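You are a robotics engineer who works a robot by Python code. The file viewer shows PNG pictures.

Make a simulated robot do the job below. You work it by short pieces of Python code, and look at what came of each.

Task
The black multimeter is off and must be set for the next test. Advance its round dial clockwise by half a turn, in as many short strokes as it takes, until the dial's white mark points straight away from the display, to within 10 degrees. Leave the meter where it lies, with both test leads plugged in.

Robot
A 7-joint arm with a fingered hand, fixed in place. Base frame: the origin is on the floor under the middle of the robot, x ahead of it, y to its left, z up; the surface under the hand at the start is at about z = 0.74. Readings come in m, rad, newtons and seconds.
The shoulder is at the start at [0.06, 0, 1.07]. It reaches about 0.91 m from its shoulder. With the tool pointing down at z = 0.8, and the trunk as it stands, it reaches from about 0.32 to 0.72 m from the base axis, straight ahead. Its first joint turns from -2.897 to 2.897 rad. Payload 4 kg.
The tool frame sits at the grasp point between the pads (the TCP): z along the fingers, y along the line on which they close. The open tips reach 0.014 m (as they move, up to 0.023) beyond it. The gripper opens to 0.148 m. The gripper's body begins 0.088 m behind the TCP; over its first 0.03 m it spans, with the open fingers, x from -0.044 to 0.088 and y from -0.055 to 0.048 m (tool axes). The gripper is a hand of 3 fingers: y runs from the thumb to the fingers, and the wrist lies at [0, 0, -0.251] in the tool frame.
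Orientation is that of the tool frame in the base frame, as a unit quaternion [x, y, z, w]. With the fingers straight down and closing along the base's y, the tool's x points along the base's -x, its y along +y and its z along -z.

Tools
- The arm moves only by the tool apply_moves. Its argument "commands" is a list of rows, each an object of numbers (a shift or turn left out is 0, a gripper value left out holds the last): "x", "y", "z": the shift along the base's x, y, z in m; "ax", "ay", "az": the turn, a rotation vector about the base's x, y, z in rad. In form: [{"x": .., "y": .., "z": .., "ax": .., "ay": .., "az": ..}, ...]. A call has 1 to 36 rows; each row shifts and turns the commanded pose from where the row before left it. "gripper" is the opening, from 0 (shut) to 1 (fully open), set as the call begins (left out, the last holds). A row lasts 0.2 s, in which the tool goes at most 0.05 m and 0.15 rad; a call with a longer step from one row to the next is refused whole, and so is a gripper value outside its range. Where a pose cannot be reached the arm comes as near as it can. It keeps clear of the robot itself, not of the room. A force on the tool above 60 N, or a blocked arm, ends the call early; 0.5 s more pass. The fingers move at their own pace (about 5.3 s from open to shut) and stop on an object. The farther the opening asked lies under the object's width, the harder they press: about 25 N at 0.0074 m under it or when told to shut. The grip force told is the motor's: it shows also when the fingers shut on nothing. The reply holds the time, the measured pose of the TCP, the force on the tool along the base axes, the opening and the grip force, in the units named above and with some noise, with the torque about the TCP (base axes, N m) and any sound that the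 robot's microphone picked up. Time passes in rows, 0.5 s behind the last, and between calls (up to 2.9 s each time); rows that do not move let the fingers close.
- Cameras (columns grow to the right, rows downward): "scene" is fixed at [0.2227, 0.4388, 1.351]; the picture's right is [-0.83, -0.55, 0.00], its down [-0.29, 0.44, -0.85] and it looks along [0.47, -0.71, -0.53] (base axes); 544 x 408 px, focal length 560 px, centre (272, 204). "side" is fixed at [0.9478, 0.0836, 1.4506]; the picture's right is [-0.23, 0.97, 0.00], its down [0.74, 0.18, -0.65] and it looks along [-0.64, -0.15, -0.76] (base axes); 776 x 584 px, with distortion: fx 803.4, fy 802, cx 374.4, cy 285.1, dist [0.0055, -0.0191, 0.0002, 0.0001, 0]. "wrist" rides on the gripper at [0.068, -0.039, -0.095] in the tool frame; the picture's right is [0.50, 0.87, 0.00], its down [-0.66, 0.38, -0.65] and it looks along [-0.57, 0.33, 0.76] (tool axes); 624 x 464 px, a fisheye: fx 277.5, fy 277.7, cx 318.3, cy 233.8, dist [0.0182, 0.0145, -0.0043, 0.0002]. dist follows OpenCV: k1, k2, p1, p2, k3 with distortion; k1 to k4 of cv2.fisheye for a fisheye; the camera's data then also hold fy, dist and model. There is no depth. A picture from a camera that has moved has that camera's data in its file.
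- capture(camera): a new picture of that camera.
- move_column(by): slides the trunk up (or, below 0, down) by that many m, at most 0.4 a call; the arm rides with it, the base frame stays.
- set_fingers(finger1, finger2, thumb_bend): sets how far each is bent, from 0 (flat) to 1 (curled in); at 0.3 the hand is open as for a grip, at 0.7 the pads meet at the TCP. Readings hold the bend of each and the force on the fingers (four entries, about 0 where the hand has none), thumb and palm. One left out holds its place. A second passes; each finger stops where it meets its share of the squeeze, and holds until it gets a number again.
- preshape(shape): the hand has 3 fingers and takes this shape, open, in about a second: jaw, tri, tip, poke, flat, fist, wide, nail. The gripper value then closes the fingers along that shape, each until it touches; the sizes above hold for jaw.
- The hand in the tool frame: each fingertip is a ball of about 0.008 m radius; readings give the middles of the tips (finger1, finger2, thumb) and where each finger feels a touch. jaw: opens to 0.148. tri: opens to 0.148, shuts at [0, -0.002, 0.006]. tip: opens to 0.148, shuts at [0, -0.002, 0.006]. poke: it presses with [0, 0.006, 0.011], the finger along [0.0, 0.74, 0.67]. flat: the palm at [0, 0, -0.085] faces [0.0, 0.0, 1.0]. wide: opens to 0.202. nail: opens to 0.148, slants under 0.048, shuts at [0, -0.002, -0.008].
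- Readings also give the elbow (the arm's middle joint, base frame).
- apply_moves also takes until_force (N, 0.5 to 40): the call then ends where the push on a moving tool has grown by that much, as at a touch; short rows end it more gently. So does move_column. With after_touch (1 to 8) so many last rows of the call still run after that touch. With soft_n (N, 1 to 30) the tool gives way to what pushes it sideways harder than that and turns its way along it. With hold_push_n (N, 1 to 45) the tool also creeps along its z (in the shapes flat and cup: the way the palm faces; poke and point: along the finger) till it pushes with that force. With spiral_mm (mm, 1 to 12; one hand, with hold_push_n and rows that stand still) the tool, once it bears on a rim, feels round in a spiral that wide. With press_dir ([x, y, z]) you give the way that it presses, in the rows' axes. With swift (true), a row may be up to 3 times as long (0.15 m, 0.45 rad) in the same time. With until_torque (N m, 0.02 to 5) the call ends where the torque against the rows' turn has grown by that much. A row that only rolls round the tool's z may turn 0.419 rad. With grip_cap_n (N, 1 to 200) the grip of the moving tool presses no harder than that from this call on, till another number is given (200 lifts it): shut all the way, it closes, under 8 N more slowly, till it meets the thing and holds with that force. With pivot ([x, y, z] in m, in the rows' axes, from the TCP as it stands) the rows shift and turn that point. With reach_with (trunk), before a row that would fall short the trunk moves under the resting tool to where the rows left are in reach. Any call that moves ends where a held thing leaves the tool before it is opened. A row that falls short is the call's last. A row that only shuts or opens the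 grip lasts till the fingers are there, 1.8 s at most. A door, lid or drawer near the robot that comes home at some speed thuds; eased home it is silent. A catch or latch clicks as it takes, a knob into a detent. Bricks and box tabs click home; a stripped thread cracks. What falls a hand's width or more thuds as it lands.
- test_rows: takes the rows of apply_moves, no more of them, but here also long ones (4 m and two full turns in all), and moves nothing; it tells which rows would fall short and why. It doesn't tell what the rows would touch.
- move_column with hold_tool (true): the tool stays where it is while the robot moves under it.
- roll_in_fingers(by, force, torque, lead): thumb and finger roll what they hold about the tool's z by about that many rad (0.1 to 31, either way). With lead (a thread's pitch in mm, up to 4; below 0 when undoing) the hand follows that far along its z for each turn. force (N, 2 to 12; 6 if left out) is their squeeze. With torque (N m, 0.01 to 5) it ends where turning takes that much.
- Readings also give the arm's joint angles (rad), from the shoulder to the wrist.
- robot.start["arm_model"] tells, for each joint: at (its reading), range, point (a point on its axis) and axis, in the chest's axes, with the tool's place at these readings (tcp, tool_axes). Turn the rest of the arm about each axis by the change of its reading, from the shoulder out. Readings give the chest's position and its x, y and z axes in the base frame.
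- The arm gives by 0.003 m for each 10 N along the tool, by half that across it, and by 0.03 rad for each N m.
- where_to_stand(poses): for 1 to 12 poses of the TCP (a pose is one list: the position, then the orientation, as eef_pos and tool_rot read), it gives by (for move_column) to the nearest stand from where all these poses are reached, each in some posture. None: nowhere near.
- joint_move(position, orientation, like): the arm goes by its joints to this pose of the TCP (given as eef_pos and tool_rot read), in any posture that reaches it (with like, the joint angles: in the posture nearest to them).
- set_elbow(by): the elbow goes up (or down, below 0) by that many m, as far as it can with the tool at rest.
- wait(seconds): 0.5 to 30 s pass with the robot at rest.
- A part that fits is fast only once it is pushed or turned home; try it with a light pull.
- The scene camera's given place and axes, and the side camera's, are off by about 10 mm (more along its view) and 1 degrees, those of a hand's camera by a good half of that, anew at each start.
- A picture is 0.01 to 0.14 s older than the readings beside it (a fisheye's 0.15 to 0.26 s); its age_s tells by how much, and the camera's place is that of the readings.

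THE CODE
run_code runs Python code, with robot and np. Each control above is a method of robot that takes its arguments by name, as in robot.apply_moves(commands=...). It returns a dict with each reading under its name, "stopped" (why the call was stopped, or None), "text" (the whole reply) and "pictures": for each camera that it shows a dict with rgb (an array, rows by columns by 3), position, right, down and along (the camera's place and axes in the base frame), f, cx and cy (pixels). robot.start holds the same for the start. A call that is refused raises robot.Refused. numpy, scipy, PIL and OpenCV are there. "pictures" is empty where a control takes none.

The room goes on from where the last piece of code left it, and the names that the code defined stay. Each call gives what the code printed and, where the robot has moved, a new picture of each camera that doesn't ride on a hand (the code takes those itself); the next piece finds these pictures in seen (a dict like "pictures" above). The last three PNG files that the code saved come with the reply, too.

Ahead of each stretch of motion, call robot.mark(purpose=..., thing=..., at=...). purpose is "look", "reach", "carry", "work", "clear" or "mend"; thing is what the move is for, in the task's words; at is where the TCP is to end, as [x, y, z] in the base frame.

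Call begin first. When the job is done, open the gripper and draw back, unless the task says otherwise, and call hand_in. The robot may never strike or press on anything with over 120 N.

Request:
begin()

```text
The code runs in /workdir/runs/start0.
clock: 0.0
eef_pos: [0.4608, -0.0788, 1.0801]
tool_rot: [-0.002, 1.0, 0.0, 0.0]
force: [0.6, -0.6, 0.6]
torque: [0.02, -0.02, -0.01]
width: 0.1478
grasp_force: 0.1
shape: jaw
bend: [0.3, 0.3, 0.3]
finger forces: [0.0, 0.0, 0.0, 0.0, 0.1, 0.0]
fingertips: [[0.0706, 0.0418, 0.0061], [-0.0707, 0.0407, 0.0068], [-0.0001, -0.0813, 0.0054]]
joint angles: [0.18, 0.154, 0.017, 1.798, -0.012, 1.187, -1.733]
elbow: [0.1456, -0.0131, 1.3996]
trunk travel left (down, up): [-0.505, 0.085]
chest position: [0.0031, -0.0114, 1.0911]
chest axes: [[1.0, 0.0003, -0.0036], [-0.0002, 0.9999, 0.0109], [0.0036, -0.0109, 0.9999]]
at 0 s; pictures: scene, side
```

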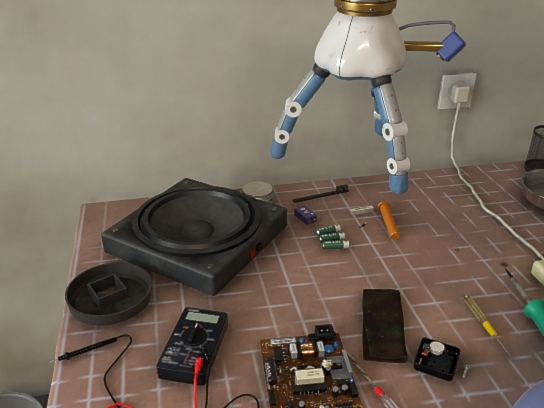

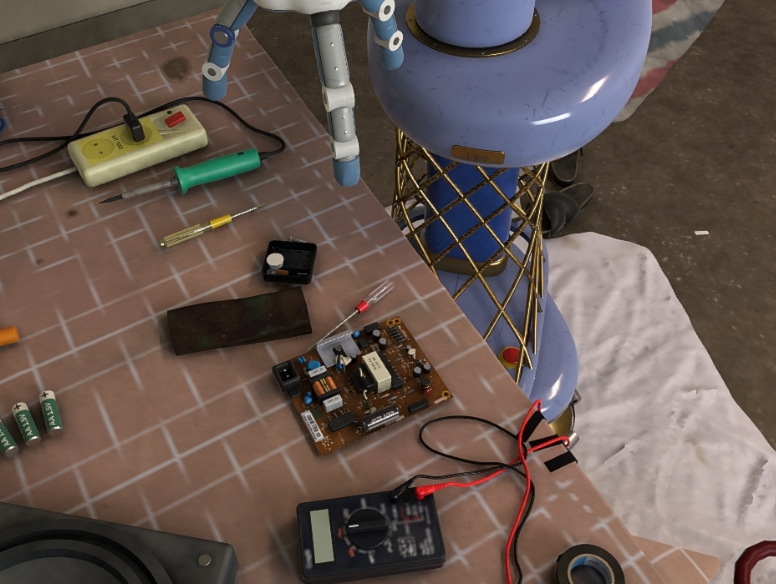

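```python
from PIL import Image
import cv2
print(robot.start.keys())
for k,v in robot.start.items():
    if k not in('pictures','text'): print(k,v)
P=robot.start['pictures']
for c,p in P.items():
    print(c,{k:v for k,v in p.items() if k!='rgb'})
def crop(p,box,s,name):
    im=Image.fromarray(p['rgb']).crop(box)
    im=im.resize((im.width*s,im.height*s),Image.BICUBIC); im.save(name)
crop(P['side'],(280,464,470,584),6,'a.png')
crop(P['scene'],(140,290,260,400),8,'b.png')
w=robot.capture(camera='wrist')
print({k:v for k,v in w.items() if k!='pictures'})
Image.fromarray(w['pictures']['wrist']['rgb']).save('c.png')
print({k:v for k,v in w['pictures']['wrist'].items() if k!='rgb'})
```

```text
dict_keys(['stopped', 'text', 'clock', 'eef_pos', 'tool_rot', 'force', 'torque', 'width', 'grasp_force', 'shape', 'bend', 'finger forces', 'fingertips', 'joint angles', 'elbow', 'trunk travel left (down, up)', 'chest position', 'chest axes', 'pictures', 'arm_model'])
stopped None
clock 0.0
eef_pos [0.4608, -0.0788, 1.0801]
tool_rot [-0.002, 1.0, 0.0, 0.0]
force [0.6, -0.6, 0.6]
torque [0.02, -0.02, -0.01]
width 0.1478
grasp_force 0.1
shape jaw
bend [0.3, 0.3, 0.3]
finger forces [0.0, 0.0, 0.0, 0.0, 0.1, 0.0]
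fingertips [[0.0706, 0.0418, 0.0061], [-0.0707, 0.0407, 0.0068], [-0.0001, -0.0813, 0.0054]]
joint angles [0.18, 0.154, 0.017, 1.798, -0.012, 1.187, -1.733]
elbow [0.1456, -0.0131, 1.3996]
trunk travel left (down, up) [-0.505, 0.085]
chest position [0.0031, -0.0114, 1.0911]
chest axes [[1.0, 0.0003, -0.0036], [-0.0002, 0.9999, 0.0109], [0.0036, -0.0109, 0.9999]]
arm_model {'at': [0.17942, 0.15289, 0.01693, 1.79717, -0.01152, 1.18682, -1.73241], 'range': [[-2.86234, 2.86234], [-1.46608, 2.05949], [-2.56563, 2.56563], [0.03491, 2.56563], [-2.86234, 2.86234], [-2.00713, 2.00713], [-3.00197, 3.00197]], 'point': [[0.0568, 0.0096, -0.1834], [0.0563, 0.0114, -0.0215], [0.071, 0.0097, 0.0784], [0.1411, 0.0, 0.3061], [0.2493, -0.0178, 0.3023], [0.4513, -0.0516, 0.2219], [0.4518, -0.053, 0.152]], 'axis': [[0.0036, -0.0109, -0.9999], [0.1785, 0.9839, -0.01], [0.1463, -0.0164, 0.9891], [0.1621, 0.9867, -0.0076], [0.9182, -0.1536, -0.3652], [0.1579, 0.9873, -0.0183], [0.0071, -0.0197, -0.9998]], 'slides': [False, False, False, False, False, False, False], 'tcp': [0.453, -0.0566, -0.0287], 'tool_axes': [[-1.0, -0.0032, -0.007], [-0.0031, 0.9998, -0.0197], [0.0071, -0.0197, -0.9998]]}
scene {'position': array([0.2227, 0.4388, 1.351 ]), 'right': array([-0.8334, -0.5526,  0.    ]), 'down': array([-0.292 ,  0.4404, -0.849 ]), 'along': array([ 0.4692, -0.7076, -0.5284]), 'f': 560.5, 'cx': 272.0, 'cy': 204.0, 'age_s': 0.08}
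wrist {'position': array([ 0.3926, -0.1167,  1.1736]), 'right': array([-0.5024,  0.8646,  0.0012]), 'down': array([0.6535, 0.3788, 0.6553]), 'along': array([ 0.5662,  0.33  , -0.7554]), 'f': 277.5, 'cx': 318.3, 'cy': 233.8, 'fy': 277.7, 'dist': array([ 0.0182,  0.0145, -0.0043,  0.0002]), 'model': 'fisheye', 'age_s': 0.217}
side {'position': array([0.9478, 0.0836, 1.4506]), 'right': array([-0.2333,  0.9724,  0.    ]), 'down': array([ 0.7361,  0.1766, -0.6534]), 'along': array([-0.6354, -0.1524, -0.757 ]), 'f': 803.4, 'cx': 374.4, 'cy': 285.1, 'fy': 802.0, 'dist': array([ 0.0055, -0.0191,  0.0002,  0.0001,  0.    ]), 'model': 'radial', 'age_s': 0.055}
{'stopped': None, 'text': 'taken', 'taken': ''}
{'position': array([ 0.3926, -0.1167,  1.1736]), 'right': array([-0.5024,  0.8646,  0.0012]), 'down': array([0.6535, 0.3788, 0.6553]), 'along': array([ 0.5662,  0.33  , -0.7554]), 'f': 277.5, 'cx': 318.3, 'cy': 233.8, 'fy': 277.7, 'dist': array([ 0.0182,  0.0145, -0.0043,  0.0002]), 'model': 'fisheye', 'age_s': 0.217}
at 0 s; pictures: a.png, b.png, c.png
```

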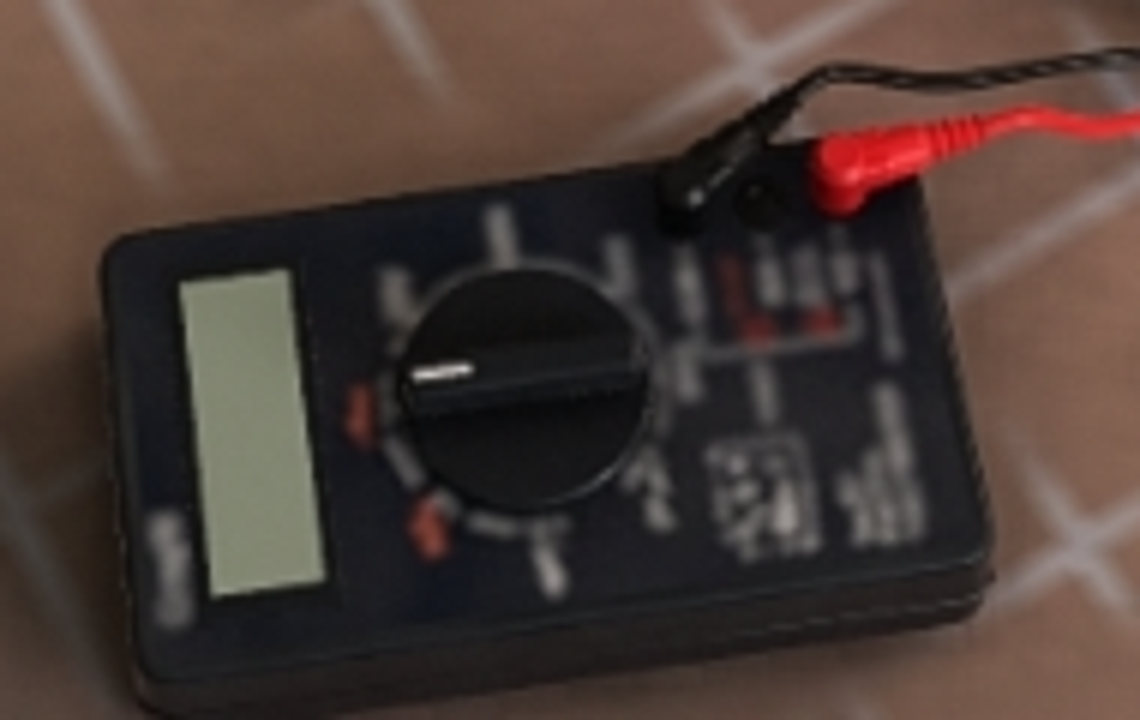

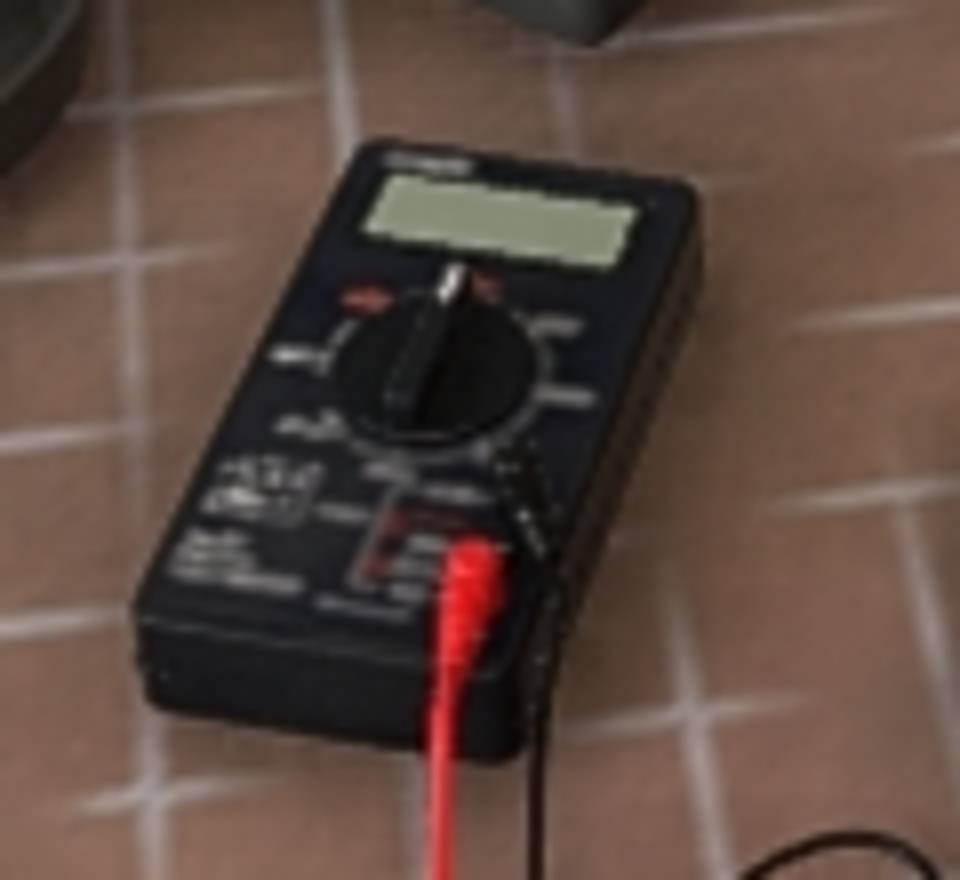

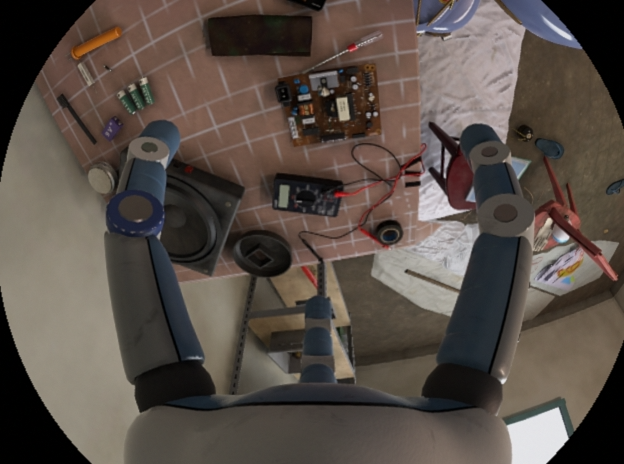

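```python
from scipy.spatial.transform import Rotation as R
W0=w['pictures']['wrist']
def ray(p,u,v):
    K=np.array([[p['f'],0,p['cx']],[0,p.get('fy',p['f']),p['cy']],[0,0,1.]])
    pt=np.array([[[u,v]]],float)
    if p.get('model')=='fisheye': n=cv2.fisheye.undistortPoints(pt,K,np.array(p['dist'],float))[0,0]
    elif 'dist' in p: n=cv2.undistortPoints(pt,K,np.array(p['dist'],float))[0,0]
    else: n=np.array([(u-p['cx'])/p['f'],(v-p['cy'])/p['f']])
    d=n[0]*p['right']+n[1]*p['down']+p['along']
    return np.array(p['position']),d/np.linalg.norm(d)
def onz(p,u,v,z):
    o,d=ray(p,u,v); return o+d*(z-o[2])/d[2]
def proj(p,X):
    X=np.atleast_2d(X).astype(float)-p['position']
    C=np.stack([X@p['right'],X@p['down'],X@p['along']],1)
    K=np.array([[p['f'],0,p['cx']],[0,p.get('fy',p['f']),p['cy']],[0,0,1.]])
    if p.get('model')=='fisheye': return cv2.fisheye.projectPoints(C[:,None],np.zeros(3),np.zeros(3),K,np.array(p['dist'],float))[0][:,0]
    return cv2.projectPoints(C[:,None],np.zeros(3),np.zeros(3),K,np.array(p.get('dist',np.zeros(5)),float))[0][:,0]
def tri(obs):
    A=np.zeros((3,3));b=np.zeros(3);rs=[ray(*o) for o in obs]
    for o,d in rs:
        M=np.eye(3)-np.outer(d,d);A+=M;b+=M@o
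    X=np.linalg.solve(A,b)
    return X,[round(float(np.linalg.norm(np.cross(X-o,d))),4) for o,d in rs]
S=lambda x,y:(P['side'],280+x/6-.5,464+y/6-.5)
C=lambda x,y:(P['scene'],140+x/8-.5,290+y/8-.5)
pts={'mark':(S(443,373),C(453,282)),'dispA':(S(180,283),C(640,207)),'dispB':(S(290,269),C(614,267)),'dispC':(S(325,580),C(360,233)),'dispD':(S(212,597),C(391,175)),'red':(S(838,160),C(474,555))}
for k,o in pts.items(): print(k,tri(o), onz(*o[0],0.77),onz(*o[1],0.77))
crop(W0,(260,160,360,230),10,'c.png')
```

```text
mark (array([ 0.65254846, -0.00666508,  0.76199767]), [0.0, 0.0]) [ 0.65596032 -0.00564519  0.77      ] [ 6.46716057e-01 -5.77579904e-04  7.70000000e-01]
dispA (array([ 0.64354347, -0.05074124,  0.75121152]), [0.0005, 0.0005]) [ 0.65142659 -0.04756024  0.77      ] [ 0.63045679 -0.03487471  0.77      ]
dispB (array([ 0.6374235 , -0.03490938,  0.75144983]), [0.0004, 0.0004]) [ 0.64541901 -0.03211702  0.77      ] [ 0.624677   -0.01981876  0.77      ]
dispC (array([ 0.68359366, -0.01621335,  0.7510787 ]), [0.001, 0.001]) [ 0.6902208  -0.01433305  0.77      ] [ 0.6692657 -0.0008818  0.77     ]
dispD (array([ 0.68966716, -0.0319648 ,  0.7505343 ]), [0.0008, 0.0008]) [ 0.69640696 -0.0294423   0.77      ] [ 0.67469365 -0.01587042  0.77      ]
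red (array([0.60554885, 0.04385412, 0.76389489]), [0.0003, 0.0003]) [0.60877826 0.04448028 0.77      ] [0.60148108 0.04763526 0.77      ]
at 0 s; pictures: c.png
```

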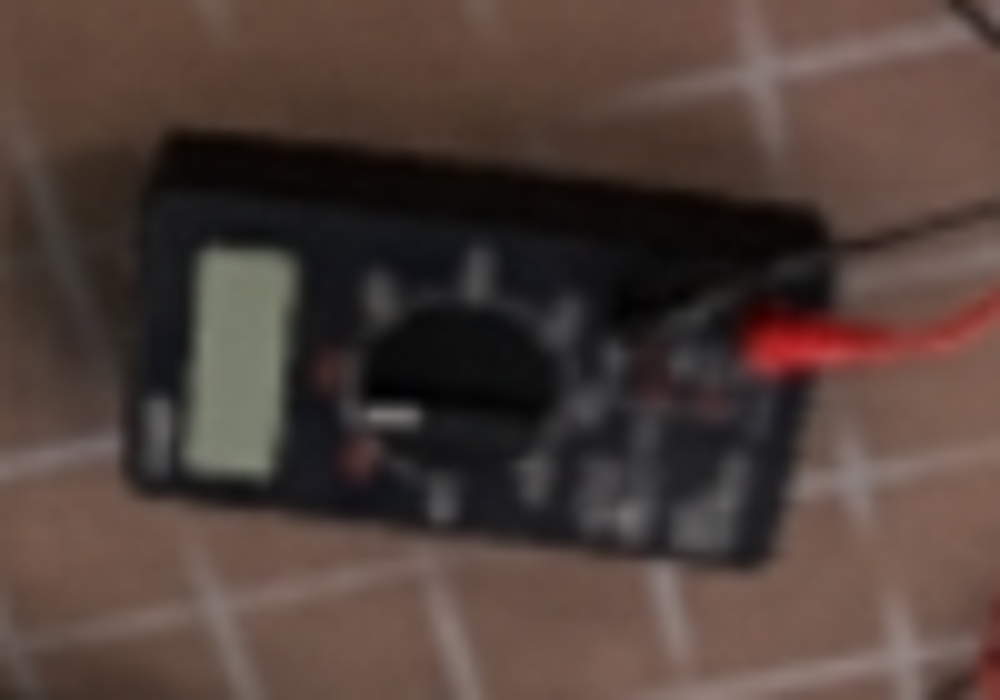

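```python
Wc=lambda x,y:(W0,260+x/10-.5,160+y/10-.5)
wp={'mark':Wc(393,414),'dispA':Wc(201,248),'dispB':Wc(297,254),'dispC':Wc(274,478),'dispD':Wc(186,470),'red':Wc(770,345)}
for k in pts: print(k,tri(list(pts[k])+[wp[k]]),tri([pts[k][0],wp[k]]),tri([pts[k][1],wp[k]]),onz(*wp[k],0.765))
s=robot.start
R0=R.from_quat(s['tool_rot']);tips=np.array(s['eef_pos'])+R0.apply(s['fingertips'])
for c in('scene','side'): print(c,proj(P[c],tips))
print(proj(W0,tips))
print(robot.test_rows(commands=[{'x':0.187,'y':0.084,'z':-0.22,'az':-1.19},{'z':-0.09},{'az':-1.6},{'az':-1.6},{'az':-0.1},{'z':0.1}])['text'])
crop(P['scene'],(250,100,430,210),6,'a.png');crop(P['side'],(180,20,430,200),4,'b.png')
```

```text
mark (array([ 0.65215581, -0.00646523,  0.76174614]), [0.0004, 0.0005, 0.0007]) (array([ 0.65197479, -0.00640098,  0.76108395]), [0.0004, 0.0004]) (array([ 0.6516587 , -0.00619818,  0.76233741]), [0.0005, 0.0005]) [ 0.64936516 -0.00703356  0.765     ]
dispA (array([ 0.64337061, -0.05026762,  0.75152375]), [0.0008, 0.0003, 0.0006]) (array([ 0.6432675 , -0.05039383,  0.75176311]), [0.0007, 0.0007]) (array([ 0.6431319 , -0.04970648,  0.75176749]), [0.0001, 0.0001]) [ 0.63516132 -0.05182505  0.765     ]
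dispB (array([ 0.63695487, -0.03461232,  0.7512268 ]), [0.0007, 0.0006, 0.0009]) (array([ 0.63662333, -0.03472145,  0.75073506]), [0.0007, 0.0007]) (array([ 0.63659033, -0.03410376,  0.75165467]), [0.0006, 0.0006]) [ 0.62815564 -0.03684111  0.765     ]
dispC (array([ 0.68319285, -0.01610588,  0.75063989]), [0.001, 0.0011, 0.0008]) (array([ 0.68262374, -0.01649736,  0.75052639]), [0.0007, 0.0007]) (array([ 0.68356063, -0.01561801,  0.7501597 ]), [0.0008, 0.0008]) [ 0.67247739 -0.01931124  0.765     ]
dispD (array([ 0.68939414, -0.03162887,  0.75056453]), [0.001, 0.0007, 0.0006]) (array([ 0.68905923, -0.03191566,  0.75074975]), [0.0008, 0.0008]) (array([ 0.68948035, -0.03106541,  0.75040101]), [0.0004, 0.0004]) [ 0.67881019 -0.03408335  0.765     ]
red (array([0.60511473, 0.043816  , 0.76335962]), [0.0004, 0.0007, 0.0007]) (array([0.60488164, 0.04410575, 0.76225246]), [0.0001, 0.0001]) (array([0.60467759, 0.04370443, 0.7639573 ]), [0.0006, 0.0006]) [0.60343831 0.04310716 0.765     ]
scene [[395.35133245 180.69703006]
 [277.49182929 146.72293168]
 [380.66797881 122.74382227]]
side [[389.77221828  58.51408554]
 [344.86940213 170.21017517]
 [217.15498033  87.27328301]]
[[484.0889316  146.2253084 ]
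 [315.87629856 315.88083903]
 [147.14332962 147.34591789]]
every row is in reach
fingertips at the last pose, as now bent (base frame): [[0.621, -0.072, 0.863], [0.589, 0.066, 0.864], [0.725, 0.025, 0.863]]
at 0 s; pictures: scene, side, a.png, b.png
```

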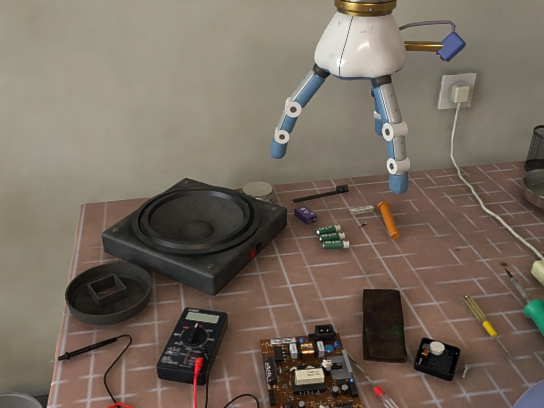

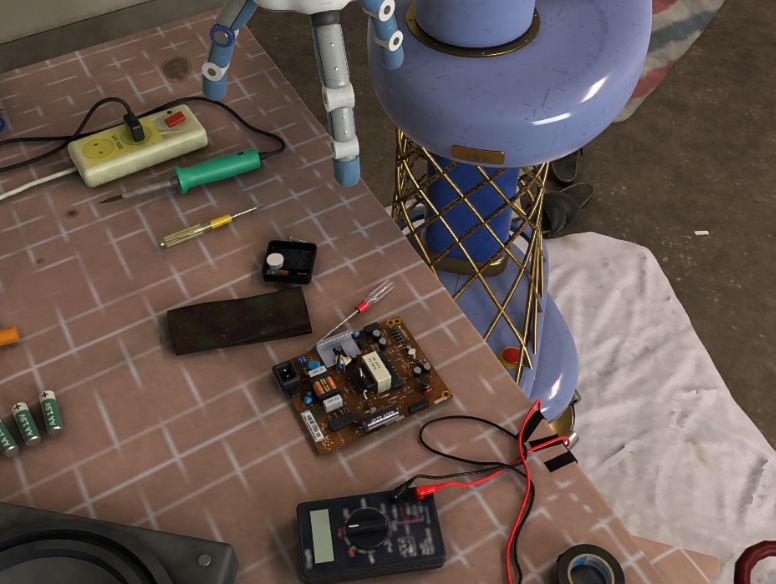

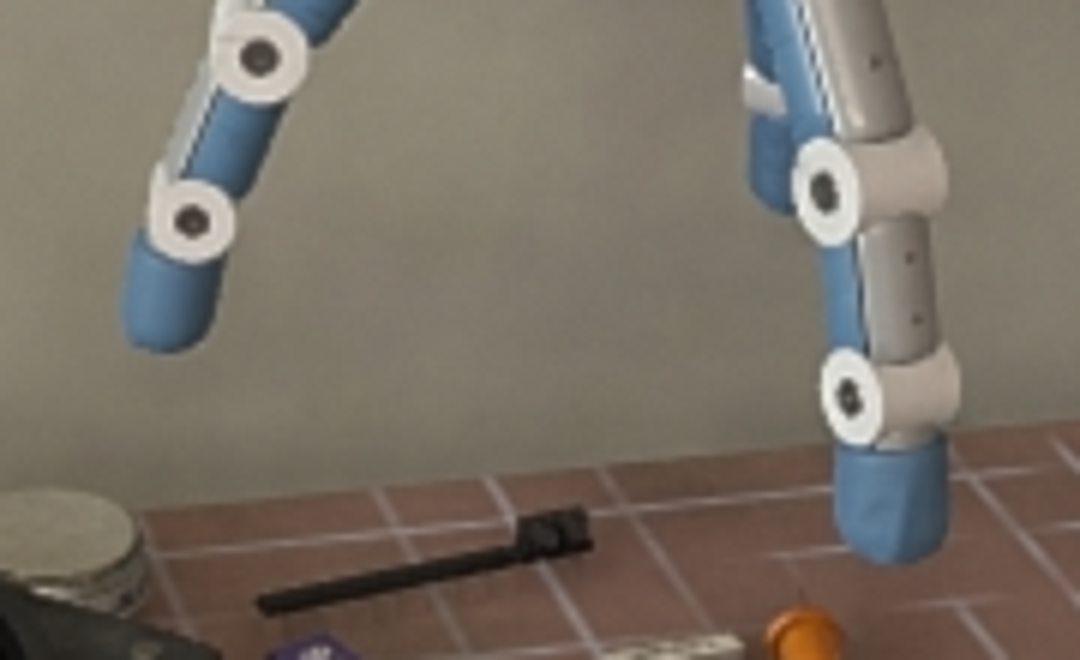

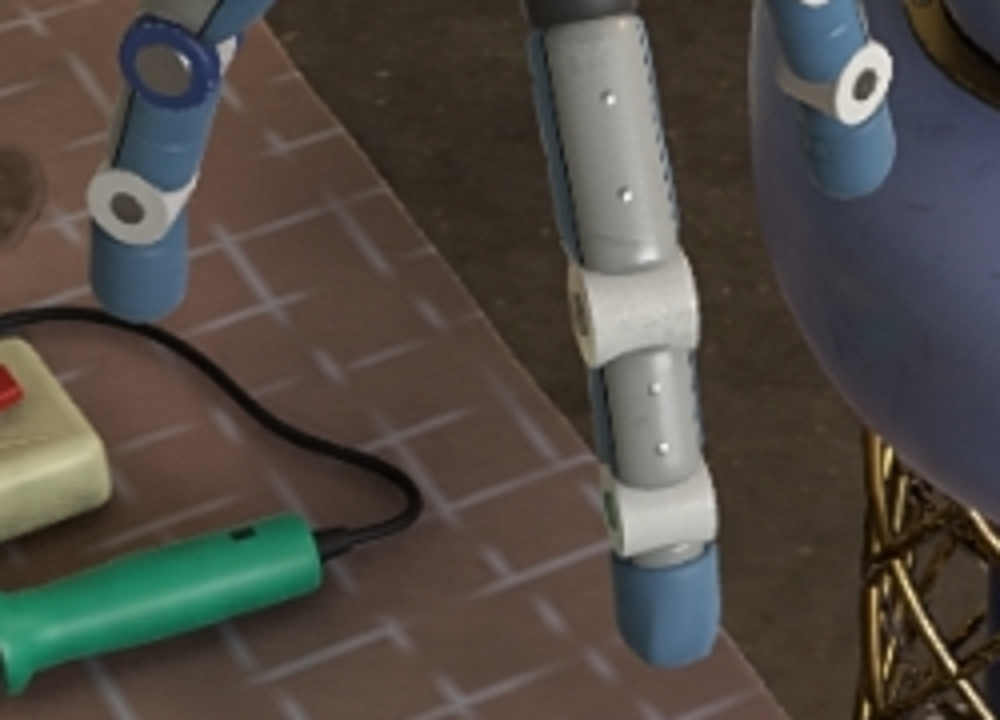

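```python
def Rdown(deg):
    a=np.radians(deg);x=np.array([np.cos(a),np.sin(a),0]);z=np.array([0,0,-1.]);return R.from_matrix(np.stack([x,np.cross(z,x),z],1))
cmd_p=np.array(s['eef_pos']);cmd_R=R0
def rows_to(p,Rt,n,grip=None,zlag=0):
    global cmd_p,cmd_R
    t=np.linspace(0,1,n+1);e=t*t*(3-2*t)
    d=np.array(p)-cmd_p;rv=(Rt*cmd_R.inv()).as_rotvec()
    ez=e**(1+zlag);rows=[]
    for i in range(n):
        k=e[i+1]-e[i]
        rows.append(dict(x=d[0]*k,y=d[1]*k,z=d[2]*(ez[i+1]-ez[i]),ax=rv[0]*k,ay=rv[1]*k,az=rv[2]*k))
    rows=[{k:float(v) for k,v in r.items()} for r in rows]
    cmd_p=np.array(p,float);cmd_R=Rt
    return rows
def show(r): print(r['text'])
tgt=[0.649,0.006,0.825]
robot.mark(purpose='reach',thing='the round dial of the black multimeter',at=tgt)
rows=rows_to(tgt,Rdown(112),13,zlag=0.25)
print(max(np.linalg.norm([r['x'],r['y'],r['z']]) for r in rows),max(abs(r['az']) for r in rows))
r1=robot.apply_moves(commands=rows,gripper=0.28);show(r1)
W1=robot.capture(camera='wrist')['pictures']['wrist']
crop(W1,(0,0,624,464),2,'c.png')
```

```text
0.0393058004663587 0.1371317447263426
clock: 3.1
eef_pos: [0.646, 0.0053, 0.8252]
tool_rot: [0.558, 0.83, 0.002, 0.0]
force: [-0.3, -0.5, -0.5]
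torque: [-0.01, 0.05, 0.0]
width: 0.0413
grasp_force: 0.0
shape: jaw
bend: [0.59, 0.59, 0.58]
finger forces: [0.1, 0.0, 0.0, 0.0, 0.0, 0.0]
fingertips: [[0.0258, 0.0135, 0.0065], [-0.0249, 0.0136, 0.0062], [0.0001, -0.0285, 0.0062]]
joint angles: [-0.105, 1.004, -0.136, 1.218, 0.131, 0.923, -0.433]
elbow: [0.3633, 0.027, 1.2211]
joints allow a turn about the tool's z of: [3.84, -2.967]
trunk travel left (down, up): [-0.505, 0.085]
chest position: [0.0032, -0.0114, 1.0911]
chest axes: [[1.0, 0.0001, -0.0036], [0.0, 0.9999, 0.011], [0.0036, -0.011, 0.9999]]
at 3 s; pictures: scene, side, c.png
```

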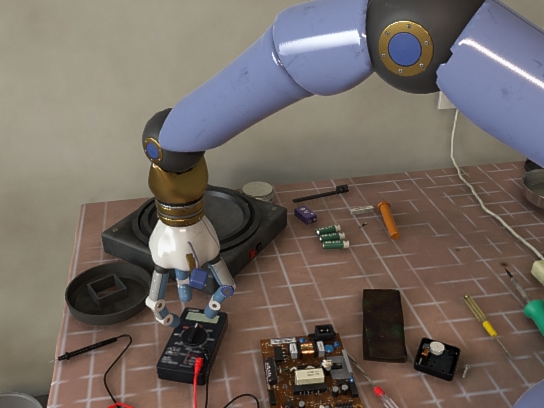

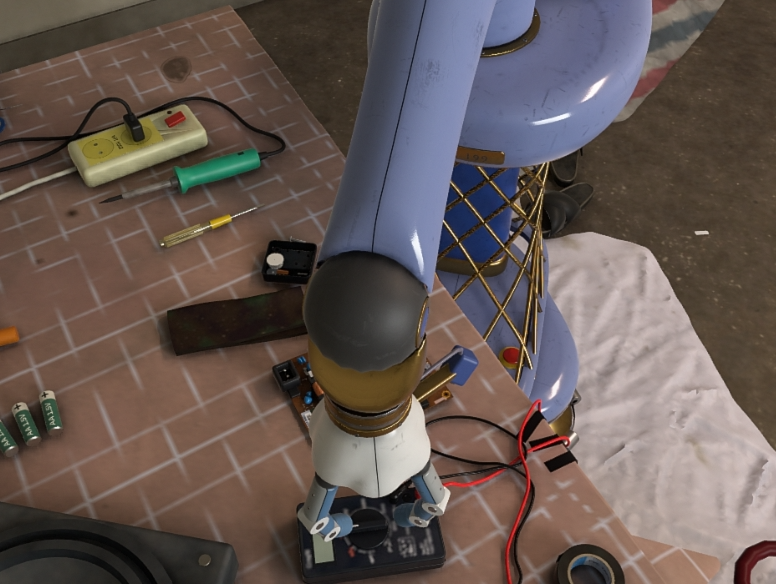

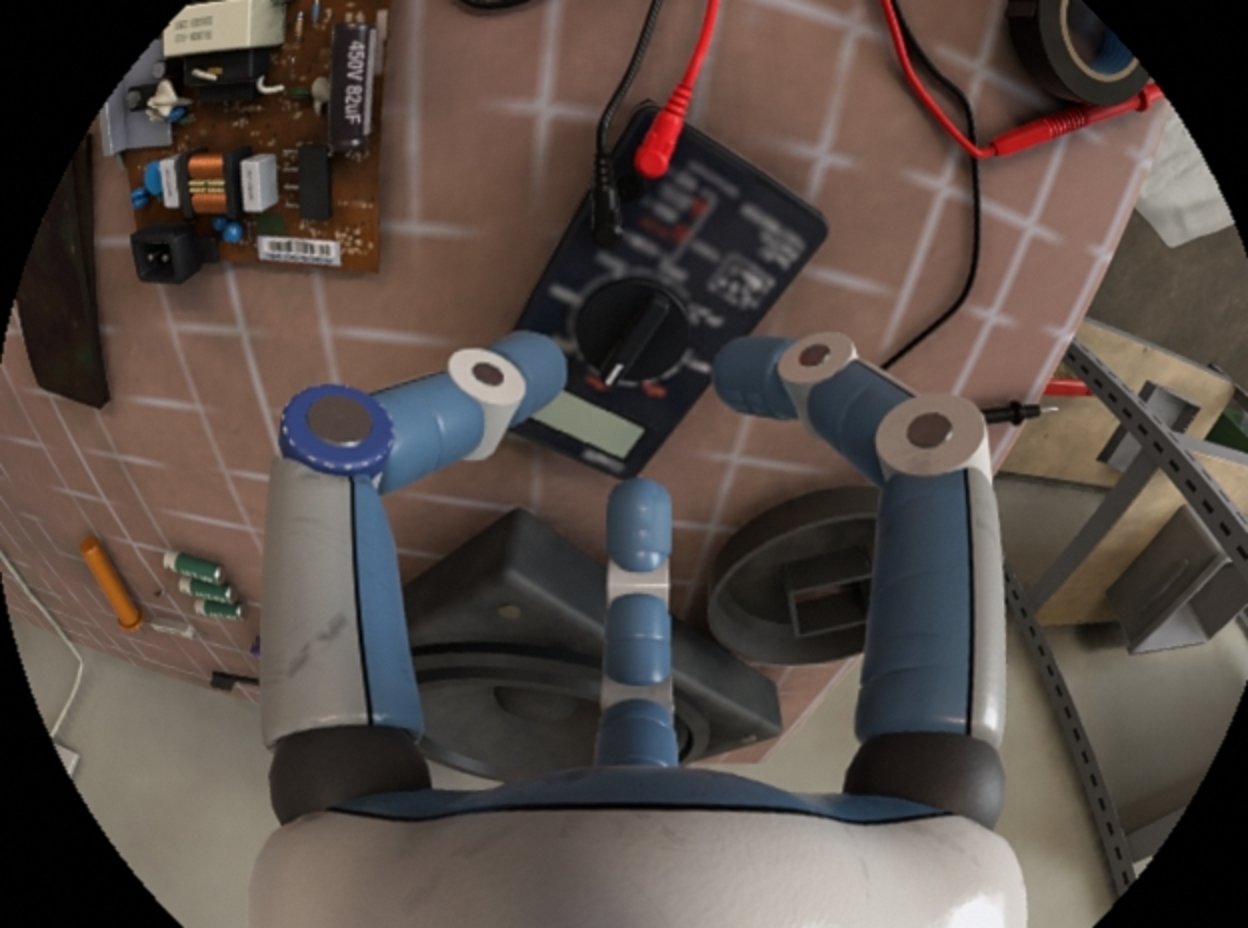

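```python
def avg(cam,n=8):
    ps=[robot.capture(camera=cam)['pictures'][cam] for _ in range(n)]
    p=dict(ps[-1]);p['rgbf']=np.mean([q['rgb'].astype(float) for q in ps],0);p['rgb']=p['rgbf'].round().astype(np.uint8)
    for k in('position','right','down','along'): p[k]=np.mean([q[k] for q in ps],0)
    return p
def zoom(p,box,s,name,g=0.55,marks=None):
    a=p.get('rgbf',p['rgb'].astype(float))[box[1]:box[3],box[0]:box[2]]
    a=cv2.resize(a,None,fx=s,fy=s,interpolation=cv2.INTER_CUBIC)
    a=(255*(np.clip(a,0,255)/255)**g).astype(np.uint8)
    if marks is not None:
        for u,v in marks: cv2.circle(a,(int(round((u+.5-box[0])*s)),int(round((v+.5-box[1])*s))),2,(0,255,0),-1)
    Image.fromarray(a).save(name)
W1=avg('wrist');S1=avg('side');C1=avg('scene')
print({k:v for k,v in W1.items() if not k.startswith('rgb')})
zoom(W1,(250,100,390,240),8,'a.png')
zoom(C1,(140,270,260,390),9,'b.png')
zoom(S1,(280,464,470,584),6,'c.png')
```

```text
{'position': array([0.5849, 0.0536, 0.9184]), 'right': array([0.6144, 0.789 , 0.0016]), 'down': array([ 0.5962, -0.4655,  0.6541]), 'along': array([ 0.5169, -0.4009, -0.7564]), 'f': 277.5, 'cx': 318.3, 'cy': 233.8, 'fy': 277.7, 'dist': array([ 0.0182,  0.0145, -0.0043,  0.0002]), 'model': 'fisheye', 'age_s': 0.217}
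at 3 s; pictures: a.png, b.png, c.png
```

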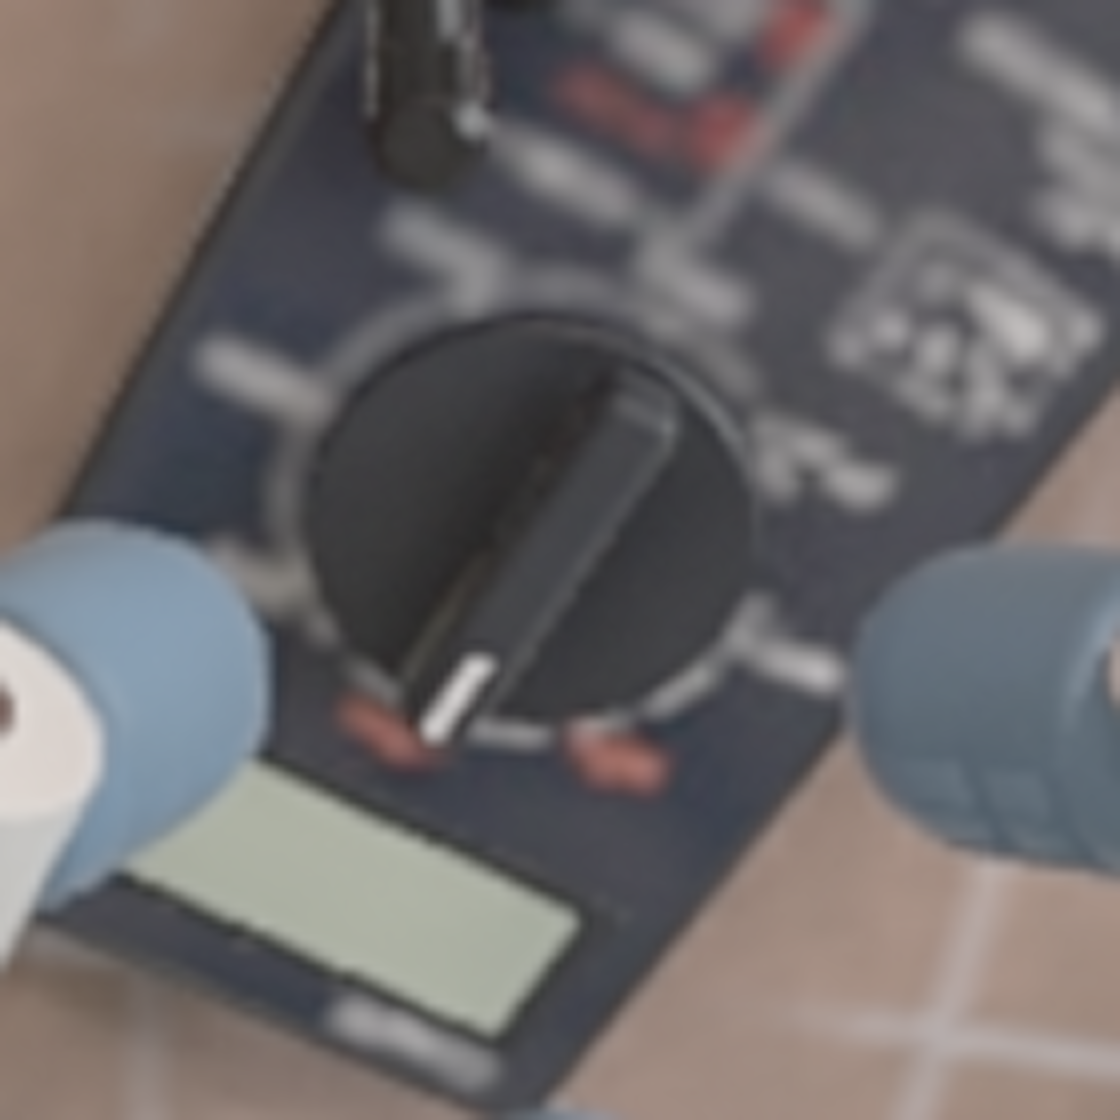

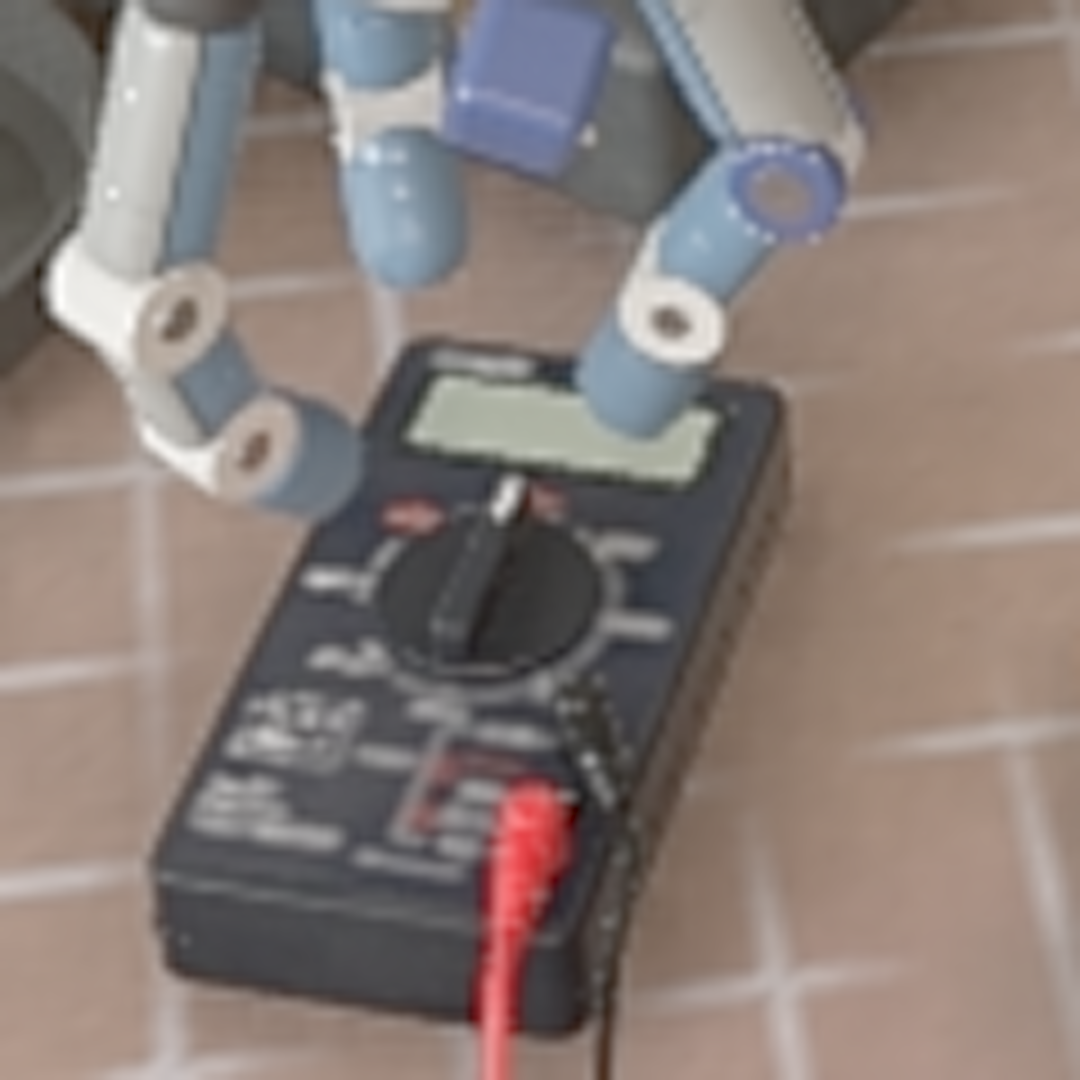

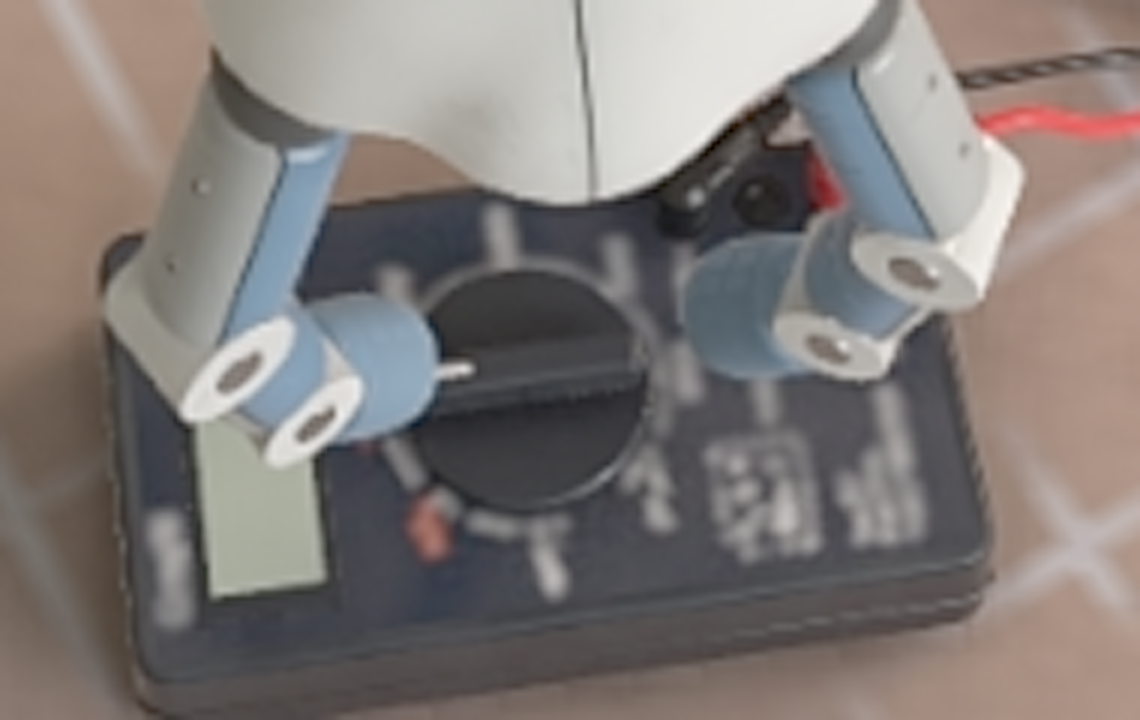

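```python
from scipy.optimize import least_squares
def Z(box,s): return lambda x,y:(box[0]+x/s-.5,box[1]+y/s-.5)
zs=Z((280,464),6);zc0=Z((140,290),8);zc1=Z((140,270),9);zw0=Z((260,160),10);zw1=Z((250,100),8);zwf=Z((0,0),2)
zch=Z((250,100),6);zsh=Z((180,20),4);z1=Z((0,0),1)
T=[(np.array(s['eef_pos']),R0),(np.array(r1['eef_pos']),R.from_quat(r1['tool_rot']))]
base={'S':P['side'],'C':P['scene'],'W0':W0,'W1':W1}
feat={'mark':dict(S=zs(443,373),C=zc1(508,499),W0=zw0(393,414),W1=zw1(457,699)),
'dA':dict(S=zs(180,283),C=zc0(640,207),W0=zw0(201,248)),
'dB':dict(S=zs(290,269),C=zc0(614,267),W0=zw0(297,254)),
'dC':dict(S=zs(326,581),C=zc1(404,442),W0=zw0(274,478),W1=zw1(582,918)),
'dD':dict(S=zs(211,598),C=zc1(439,376),W0=zw0(186,470),W1=zw1(497,1038)),
'red2':dict(S=zs(430,528),C=zc1(413,515),W0=zw0(357,458),W1=zw1(620,765)),
'labL':dict(S=zs(549,568),C=zc1(333,578),W0=zw0(441,497),W1=zw1(797,668)),
'labR':dict(S=zs(502,233),C=zc1(639,626),W0=zw0(479,272),W1=zw1(255,378)),
'logo':dict(S=zs(171,570),C=zc1(482,361),W0=zw0(157,435),W1=zw1(412,1045)),
'screw':dict(S=z1(205,560.5),C=z1(209.5,266),W1=zwf(509,611)),
'sticker':dict(S=z1(313,427),W1=zwf(299,251),W0=z1(294,128)),
}
# knuckle caps: state, finger angle, joint key, side, cam, px
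kn=[(1,150,'P1',-1,'S',zs(238,371)),(1,150,'D1',-1,'S',zs(316,427)),(1,30,'P1',1,'S',zs(914,272)),(1,30,'D1',1,'S',zs(829,348)),
(1,30,'P1',-1,'C',zc1(179,319)),(1,30,'D1',-1,'C',zc1(256,451)),(1,270,'TD1',1,'C',zc1(672,321)),(1,270,'TP1',1,'C',zc1(786,192)),
(1,30,'P1',-1,'W1',zwf(930,431)),(1,30,'D1',-1,'W1',zwf(815,356)),(1,270,'TD1',1,'W1',zwf(488,374)),(1,270,'TP1',1,'W1',zwf(339,420)),
(0,150,'P0',-1,'C',zch(259,57)),(0,150,'D0',-1,'C',zch(191,220)),(0,30,'P0',1,'C',zch(824,190)),(0,30,'D0',1,'C',zch(849,397)),
(0,270,'TP0',-1,'S',zsh(163,64)),(0,270,'TD0',-1,'S',zsh(127,207)),(0,30,'D0',1,'S',zsh(866,85)),
(0,270,'TD0',1,'W0',z1(148.5,148)),(0,270,'TP0',1,'W0',z1(134,212)),(0,30,'D0',-1,'W0',z1(489.5,152)),(0,30,'P0',-1,'W0',z1(505.5,214))]
kk=sorted({k[2] for k in kn});wk=['P','D','TP','TD'];fk=list(feat)
def adj(p,d):
    A=np.stack([p['right'],p['down'],p['along']],1);q=dict(p)
    q['position']=p['position']+A@d[:3];B=A@R.from_rotvec(d[3:]).as_matrix()
    q['right'],q['down'],q['along']=B.T;return q
def cams(x): return {n:adj(p,x[{'S':0,'C':6,'W':12}[n[0]]:][:6]) for n,p in base.items()}
def res(x,verbose=False):
    cs=cams(x);out=[]
    sg=np.array([.007,.007,.012,.012,.012,.012]*2+[.004,.004,.006,.007,.007,.007]);out+=list(x[:18]/sg)
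    F=x[18:18+3*len(fk)].reshape(-1,3);o=18+3*len(fk);K=x[o:o+2*len(kk)].reshape(-1,2);Wd=x[o+2*len(kk):]
    for i,k in enumerate(fk):
        for c,px in feat[k].items():
            e=proj(cs[c],F[i])[0]-px;out+=list(e/(0.4 if k not in('screw','sticker') else 0.8))
            if verbose and np.abs(e).max()>.7: print(k,c,e.round(2))
    for st,a,j,sd,c,px in kn:
        a=np.radians(a);r_,z_=K[kk.index(j)];w_=Wd[wk.index(j[:-1])]*sd
        X=T[st][0]+T[st][1].apply([r_*np.cos(a)-w_*np.sin(a),r_*np.sin(a)+w_*np.cos(a),z_])
        e=proj(cs[c],X)[0]-px;out+=list(e/0.6)
        if verbose: print(st,j,c,e.round(2))
    for st,i,c,px,sg in tipobs:
        X=T[st][0]+T[st][1].apply(tipT[st][i]);e=proj(cs[c],X)[0]-px;out+=list(e/sg)
        if verbose: print('tip',st,i,c,e.round(2))
    return np.array(out)
tp=lambda r:[[r*.866,r/2,.0062],[-r*.866,r/2,.0062],[0,-r,.0062]]
tipT=[tp(.0818),tp(.0286)]
tipobs=[(0,0,'C',zch(891,512),1.5),(0,1,'C',zch(168,308),1.5),(0,1,'S',zsh(668,618),2),(0,2,'S',zsh(138,275),2),(0,0,'S',zsh(848,155),2),
(1,0,'C',zc1(312,465),1.5),(1,1,'C',zc1(409,238),1.5),(1,2,'C',zc1(633,385),1.5),(1,0,'S',zs(745,305),2),(1,1,'S',zs(378,362),2),
(1,0,'W1',zwf(750,373),3),(1,1,'W1',zwf(639,509),3),(1,2,'W1',zwf(531,368),3)]
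x0=np.r_[np.zeros(18),np.concatenate([tri([(base[c],*px) for c,px in feat[k].items()])[0] for k in fk]),np.tile([.06,-.025],len(kk)),[.01]*4]
sol=least_squares(res,x0,x_scale=0.005,loss='soft_l1');x=sol.x;res(x,True)
print(sol.cost,x[:18].reshape(3,6).round(4))
cov=np.sqrt(np.diag(np.linalg.inv(sol.jac.T@sol.jac)))
F=dict(zip(fk,x[18:18+3*len(fk)].reshape(-1,3)))
for i,k in enumerate(fk): print(k,F[k].round(4),cov[18+3*i:21+3*i].round(4))
o=18+3*len(fk);print(dict(zip(kk,x[o:o+2*len(kk)].reshape(-1,2).round(4).tolist())),x[-4:])
cs=cams(x);xcal=x[:18].copy()
```

```text
screw C [0.77 0.16]
1 P1 S [0.19 0.08]
1 D1 S [ 0.29 -0.7 ]
1 P1 S [0.22 0.24]
1 D1 S [-0.31  0.05]
1 P1 C [0.11 0.43]
1 D1 C [0.02 0.09]
1 TD1 C [-0.04  0.09]
1 TP1 C [-0.21  0.54]
1 P1 W1 [-0.01  0.22]
1 D1 W1 [ 0.32 -0.27]
1 TD1 W1 [-0.02  0.03]
1 TP1 W1 [-0.07  0.07]
0 P0 C [-0.18 -0.27]
0 D0 C [-0.2  0.1]
0 P0 C [0.14 0.01]
0 D0 C [ 0.15 -0.01]
0 TP0 S [0.09 0.05]
0 TD0 S [-0.16 -0.03]
0 D0 S [-0.06 -0.13]
0 TD0 W0 [0.08 0.03]
0 TP0 W0 [-0.05  0.  ]
0 D0 W0 [-0.11  0.04]
0 P0 W0 [-0.1  -0.03]
tip 0 0 C [-0.41  0.28]
tip 0 1 C [0.35 0.43]
tip 0 1 S [-0.33 -1.  ]
tip 0 2 S [1.39 1.38]
tip 0 0 S [-0.56  0.76]
tip 1 0 C [-0.34 -1.6 ]
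tip 1 1 C [0.59 0.29]
tip 1 2 C [-0.32 -0.52]
tip 1 0 S [-1.38 -0.04]
tip 1 1 S [ 0.01 -0.86]
tip 1 0 W1 [-0.53  1.87]
tip 1 1 W1 [ 0.39 -0.83]
tip 1 2 W1 [1.78 2.96]
16.31074654671908 [[ 0.0011 -0.0031  0.0134  0.0018 -0.0043  0.0011]
 [-0.0064  0.0062  0.004   0.0193  0.0094 -0.0013]
 [-0.0015  0.0039 -0.0089 -0.0056  0.0009 -0.0124]]
mark [ 0.6504 -0.0088  0.7761] [0.0003 0.0004 0.001 ]
dA [ 0.6416 -0.052   0.7664] [0.0005 0.0006 0.0012]
dB [ 0.6354 -0.0367  0.7659] [0.0005 0.0005 0.0011]
dC [ 0.6803 -0.0185  0.7661] [0.0004 0.0004 0.001 ]
dD [ 0.6866 -0.0336  0.7663] [0.0004 0.0005 0.001 ]
red2 [ 0.6691 -0.0062  0.7654] [0.0004 0.0004 0.001 ]
labL [0.6704 0.0116 0.7647] [0.0004 0.0004 0.001 ]
labR [ 0.6223 -0.0072  0.7653] [0.0003 0.0005 0.0011]
logo [ 0.6834 -0.0411  0.765 ] [0.0004 0.0005 0.001 ]
screw [ 0.7129 -0.1205  0.7868] [0.0007 0.0008 0.0013]
sticker [ 0.546  -0.0788  0.7453] [0.0007 0.0011 0.0017]
{'D0': [0.0781, -0.0158], 'D1': [0.0441, -0.0092], 'P0': [0.0666, -0.0479], 'P1': [0.0551, -0.0413], 'TD0': [0.0778, -0.0172], 'TD1': [0.0388, -0.0152], 'TP0': [0.0654, -0.0489], 'TP1': [0.0572, -0.0425]} [0.0090501  0.00829927 0.00975168 0.0093263 ]
at 3 s; pictures: none, as the robot has not moved
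```

```python
def rect(p,c,z,half=0.04,res_=0.0001,ang=112,g=0.55,grid=True):
    n=int(2*half/res_);u=(np.arange(n)-n/2+.5)*res_
    a=np.radians(ang);ex=np.array([np.cos(a),np.sin(a)]);ey=np.array([np.sin(a),-np.cos(a)]) # right, down as seen from above
    U,V=np.meshgrid(u,u);XY=np.array(c[:2])+U[...,None]*ex+V[...,None]*ey
    px=proj(p,np.c_[XY.reshape(-1,2),np.full(n*n,z)]).reshape(n,n,2).astype(np.float32)
    im=cv2.remap(p.get('rgbf',p['rgb']).astype(np.float32),px[...,0],px[...,1],cv2.INTER_CUBIC)
    im=(255*(np.clip(im,0,255)/255)**g).astype(np.uint8)
    if grid:
        st=int(round(0.005/res_))
        for i in range(n//2%st,n,st):
            for j in range(n//2%st,n,st): cv2.circle(im,(i,j),1,(0,255,0),-1)
        cv2.circle(im,(n//2,n//2),3,(255,255,0),-1)
    return im
cs['S']=adj(S1,xcal[:6]);cs['C']=adj(C1,xcal[6:12]);S0c=adj(P['side'],xcal[:6])
c0=[0.646,0.0022]
for nm,z in(('a.png',0.7760),('b.png',0.7675)):
    Image.fromarray(np.hstack([rect(cs[k],c0,z,half=0.028) for k in('W1','S','C')])).save(nm)
Image.fromarray(np.hstack([rect(p,c0,0.7652,half=0.075,res_=0.00025) for p in(cs['W1'],S0c,cs['C'])])).save('c.png')
print(tri([(S0c,*zs(838,160)),(cs['C'],*zc1(534,806)),(cs['W1'],*zwf(652,163))]))
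print(tri([(S0c,*zs(686,188)),(cs['C'],*zc1(580,700)),(cs['W1'],*zw1(425,140))]))
```

```text
(array([0.60424913, 0.04030445, 0.776517  ]), [0.0001, 0.0001, 0.0002])
(array([0.61322755, 0.01844552, 0.77514878]), [0.0005, 0.0001, 0.0005])
at 3 s; pictures: a.png, b.png, c.png
```

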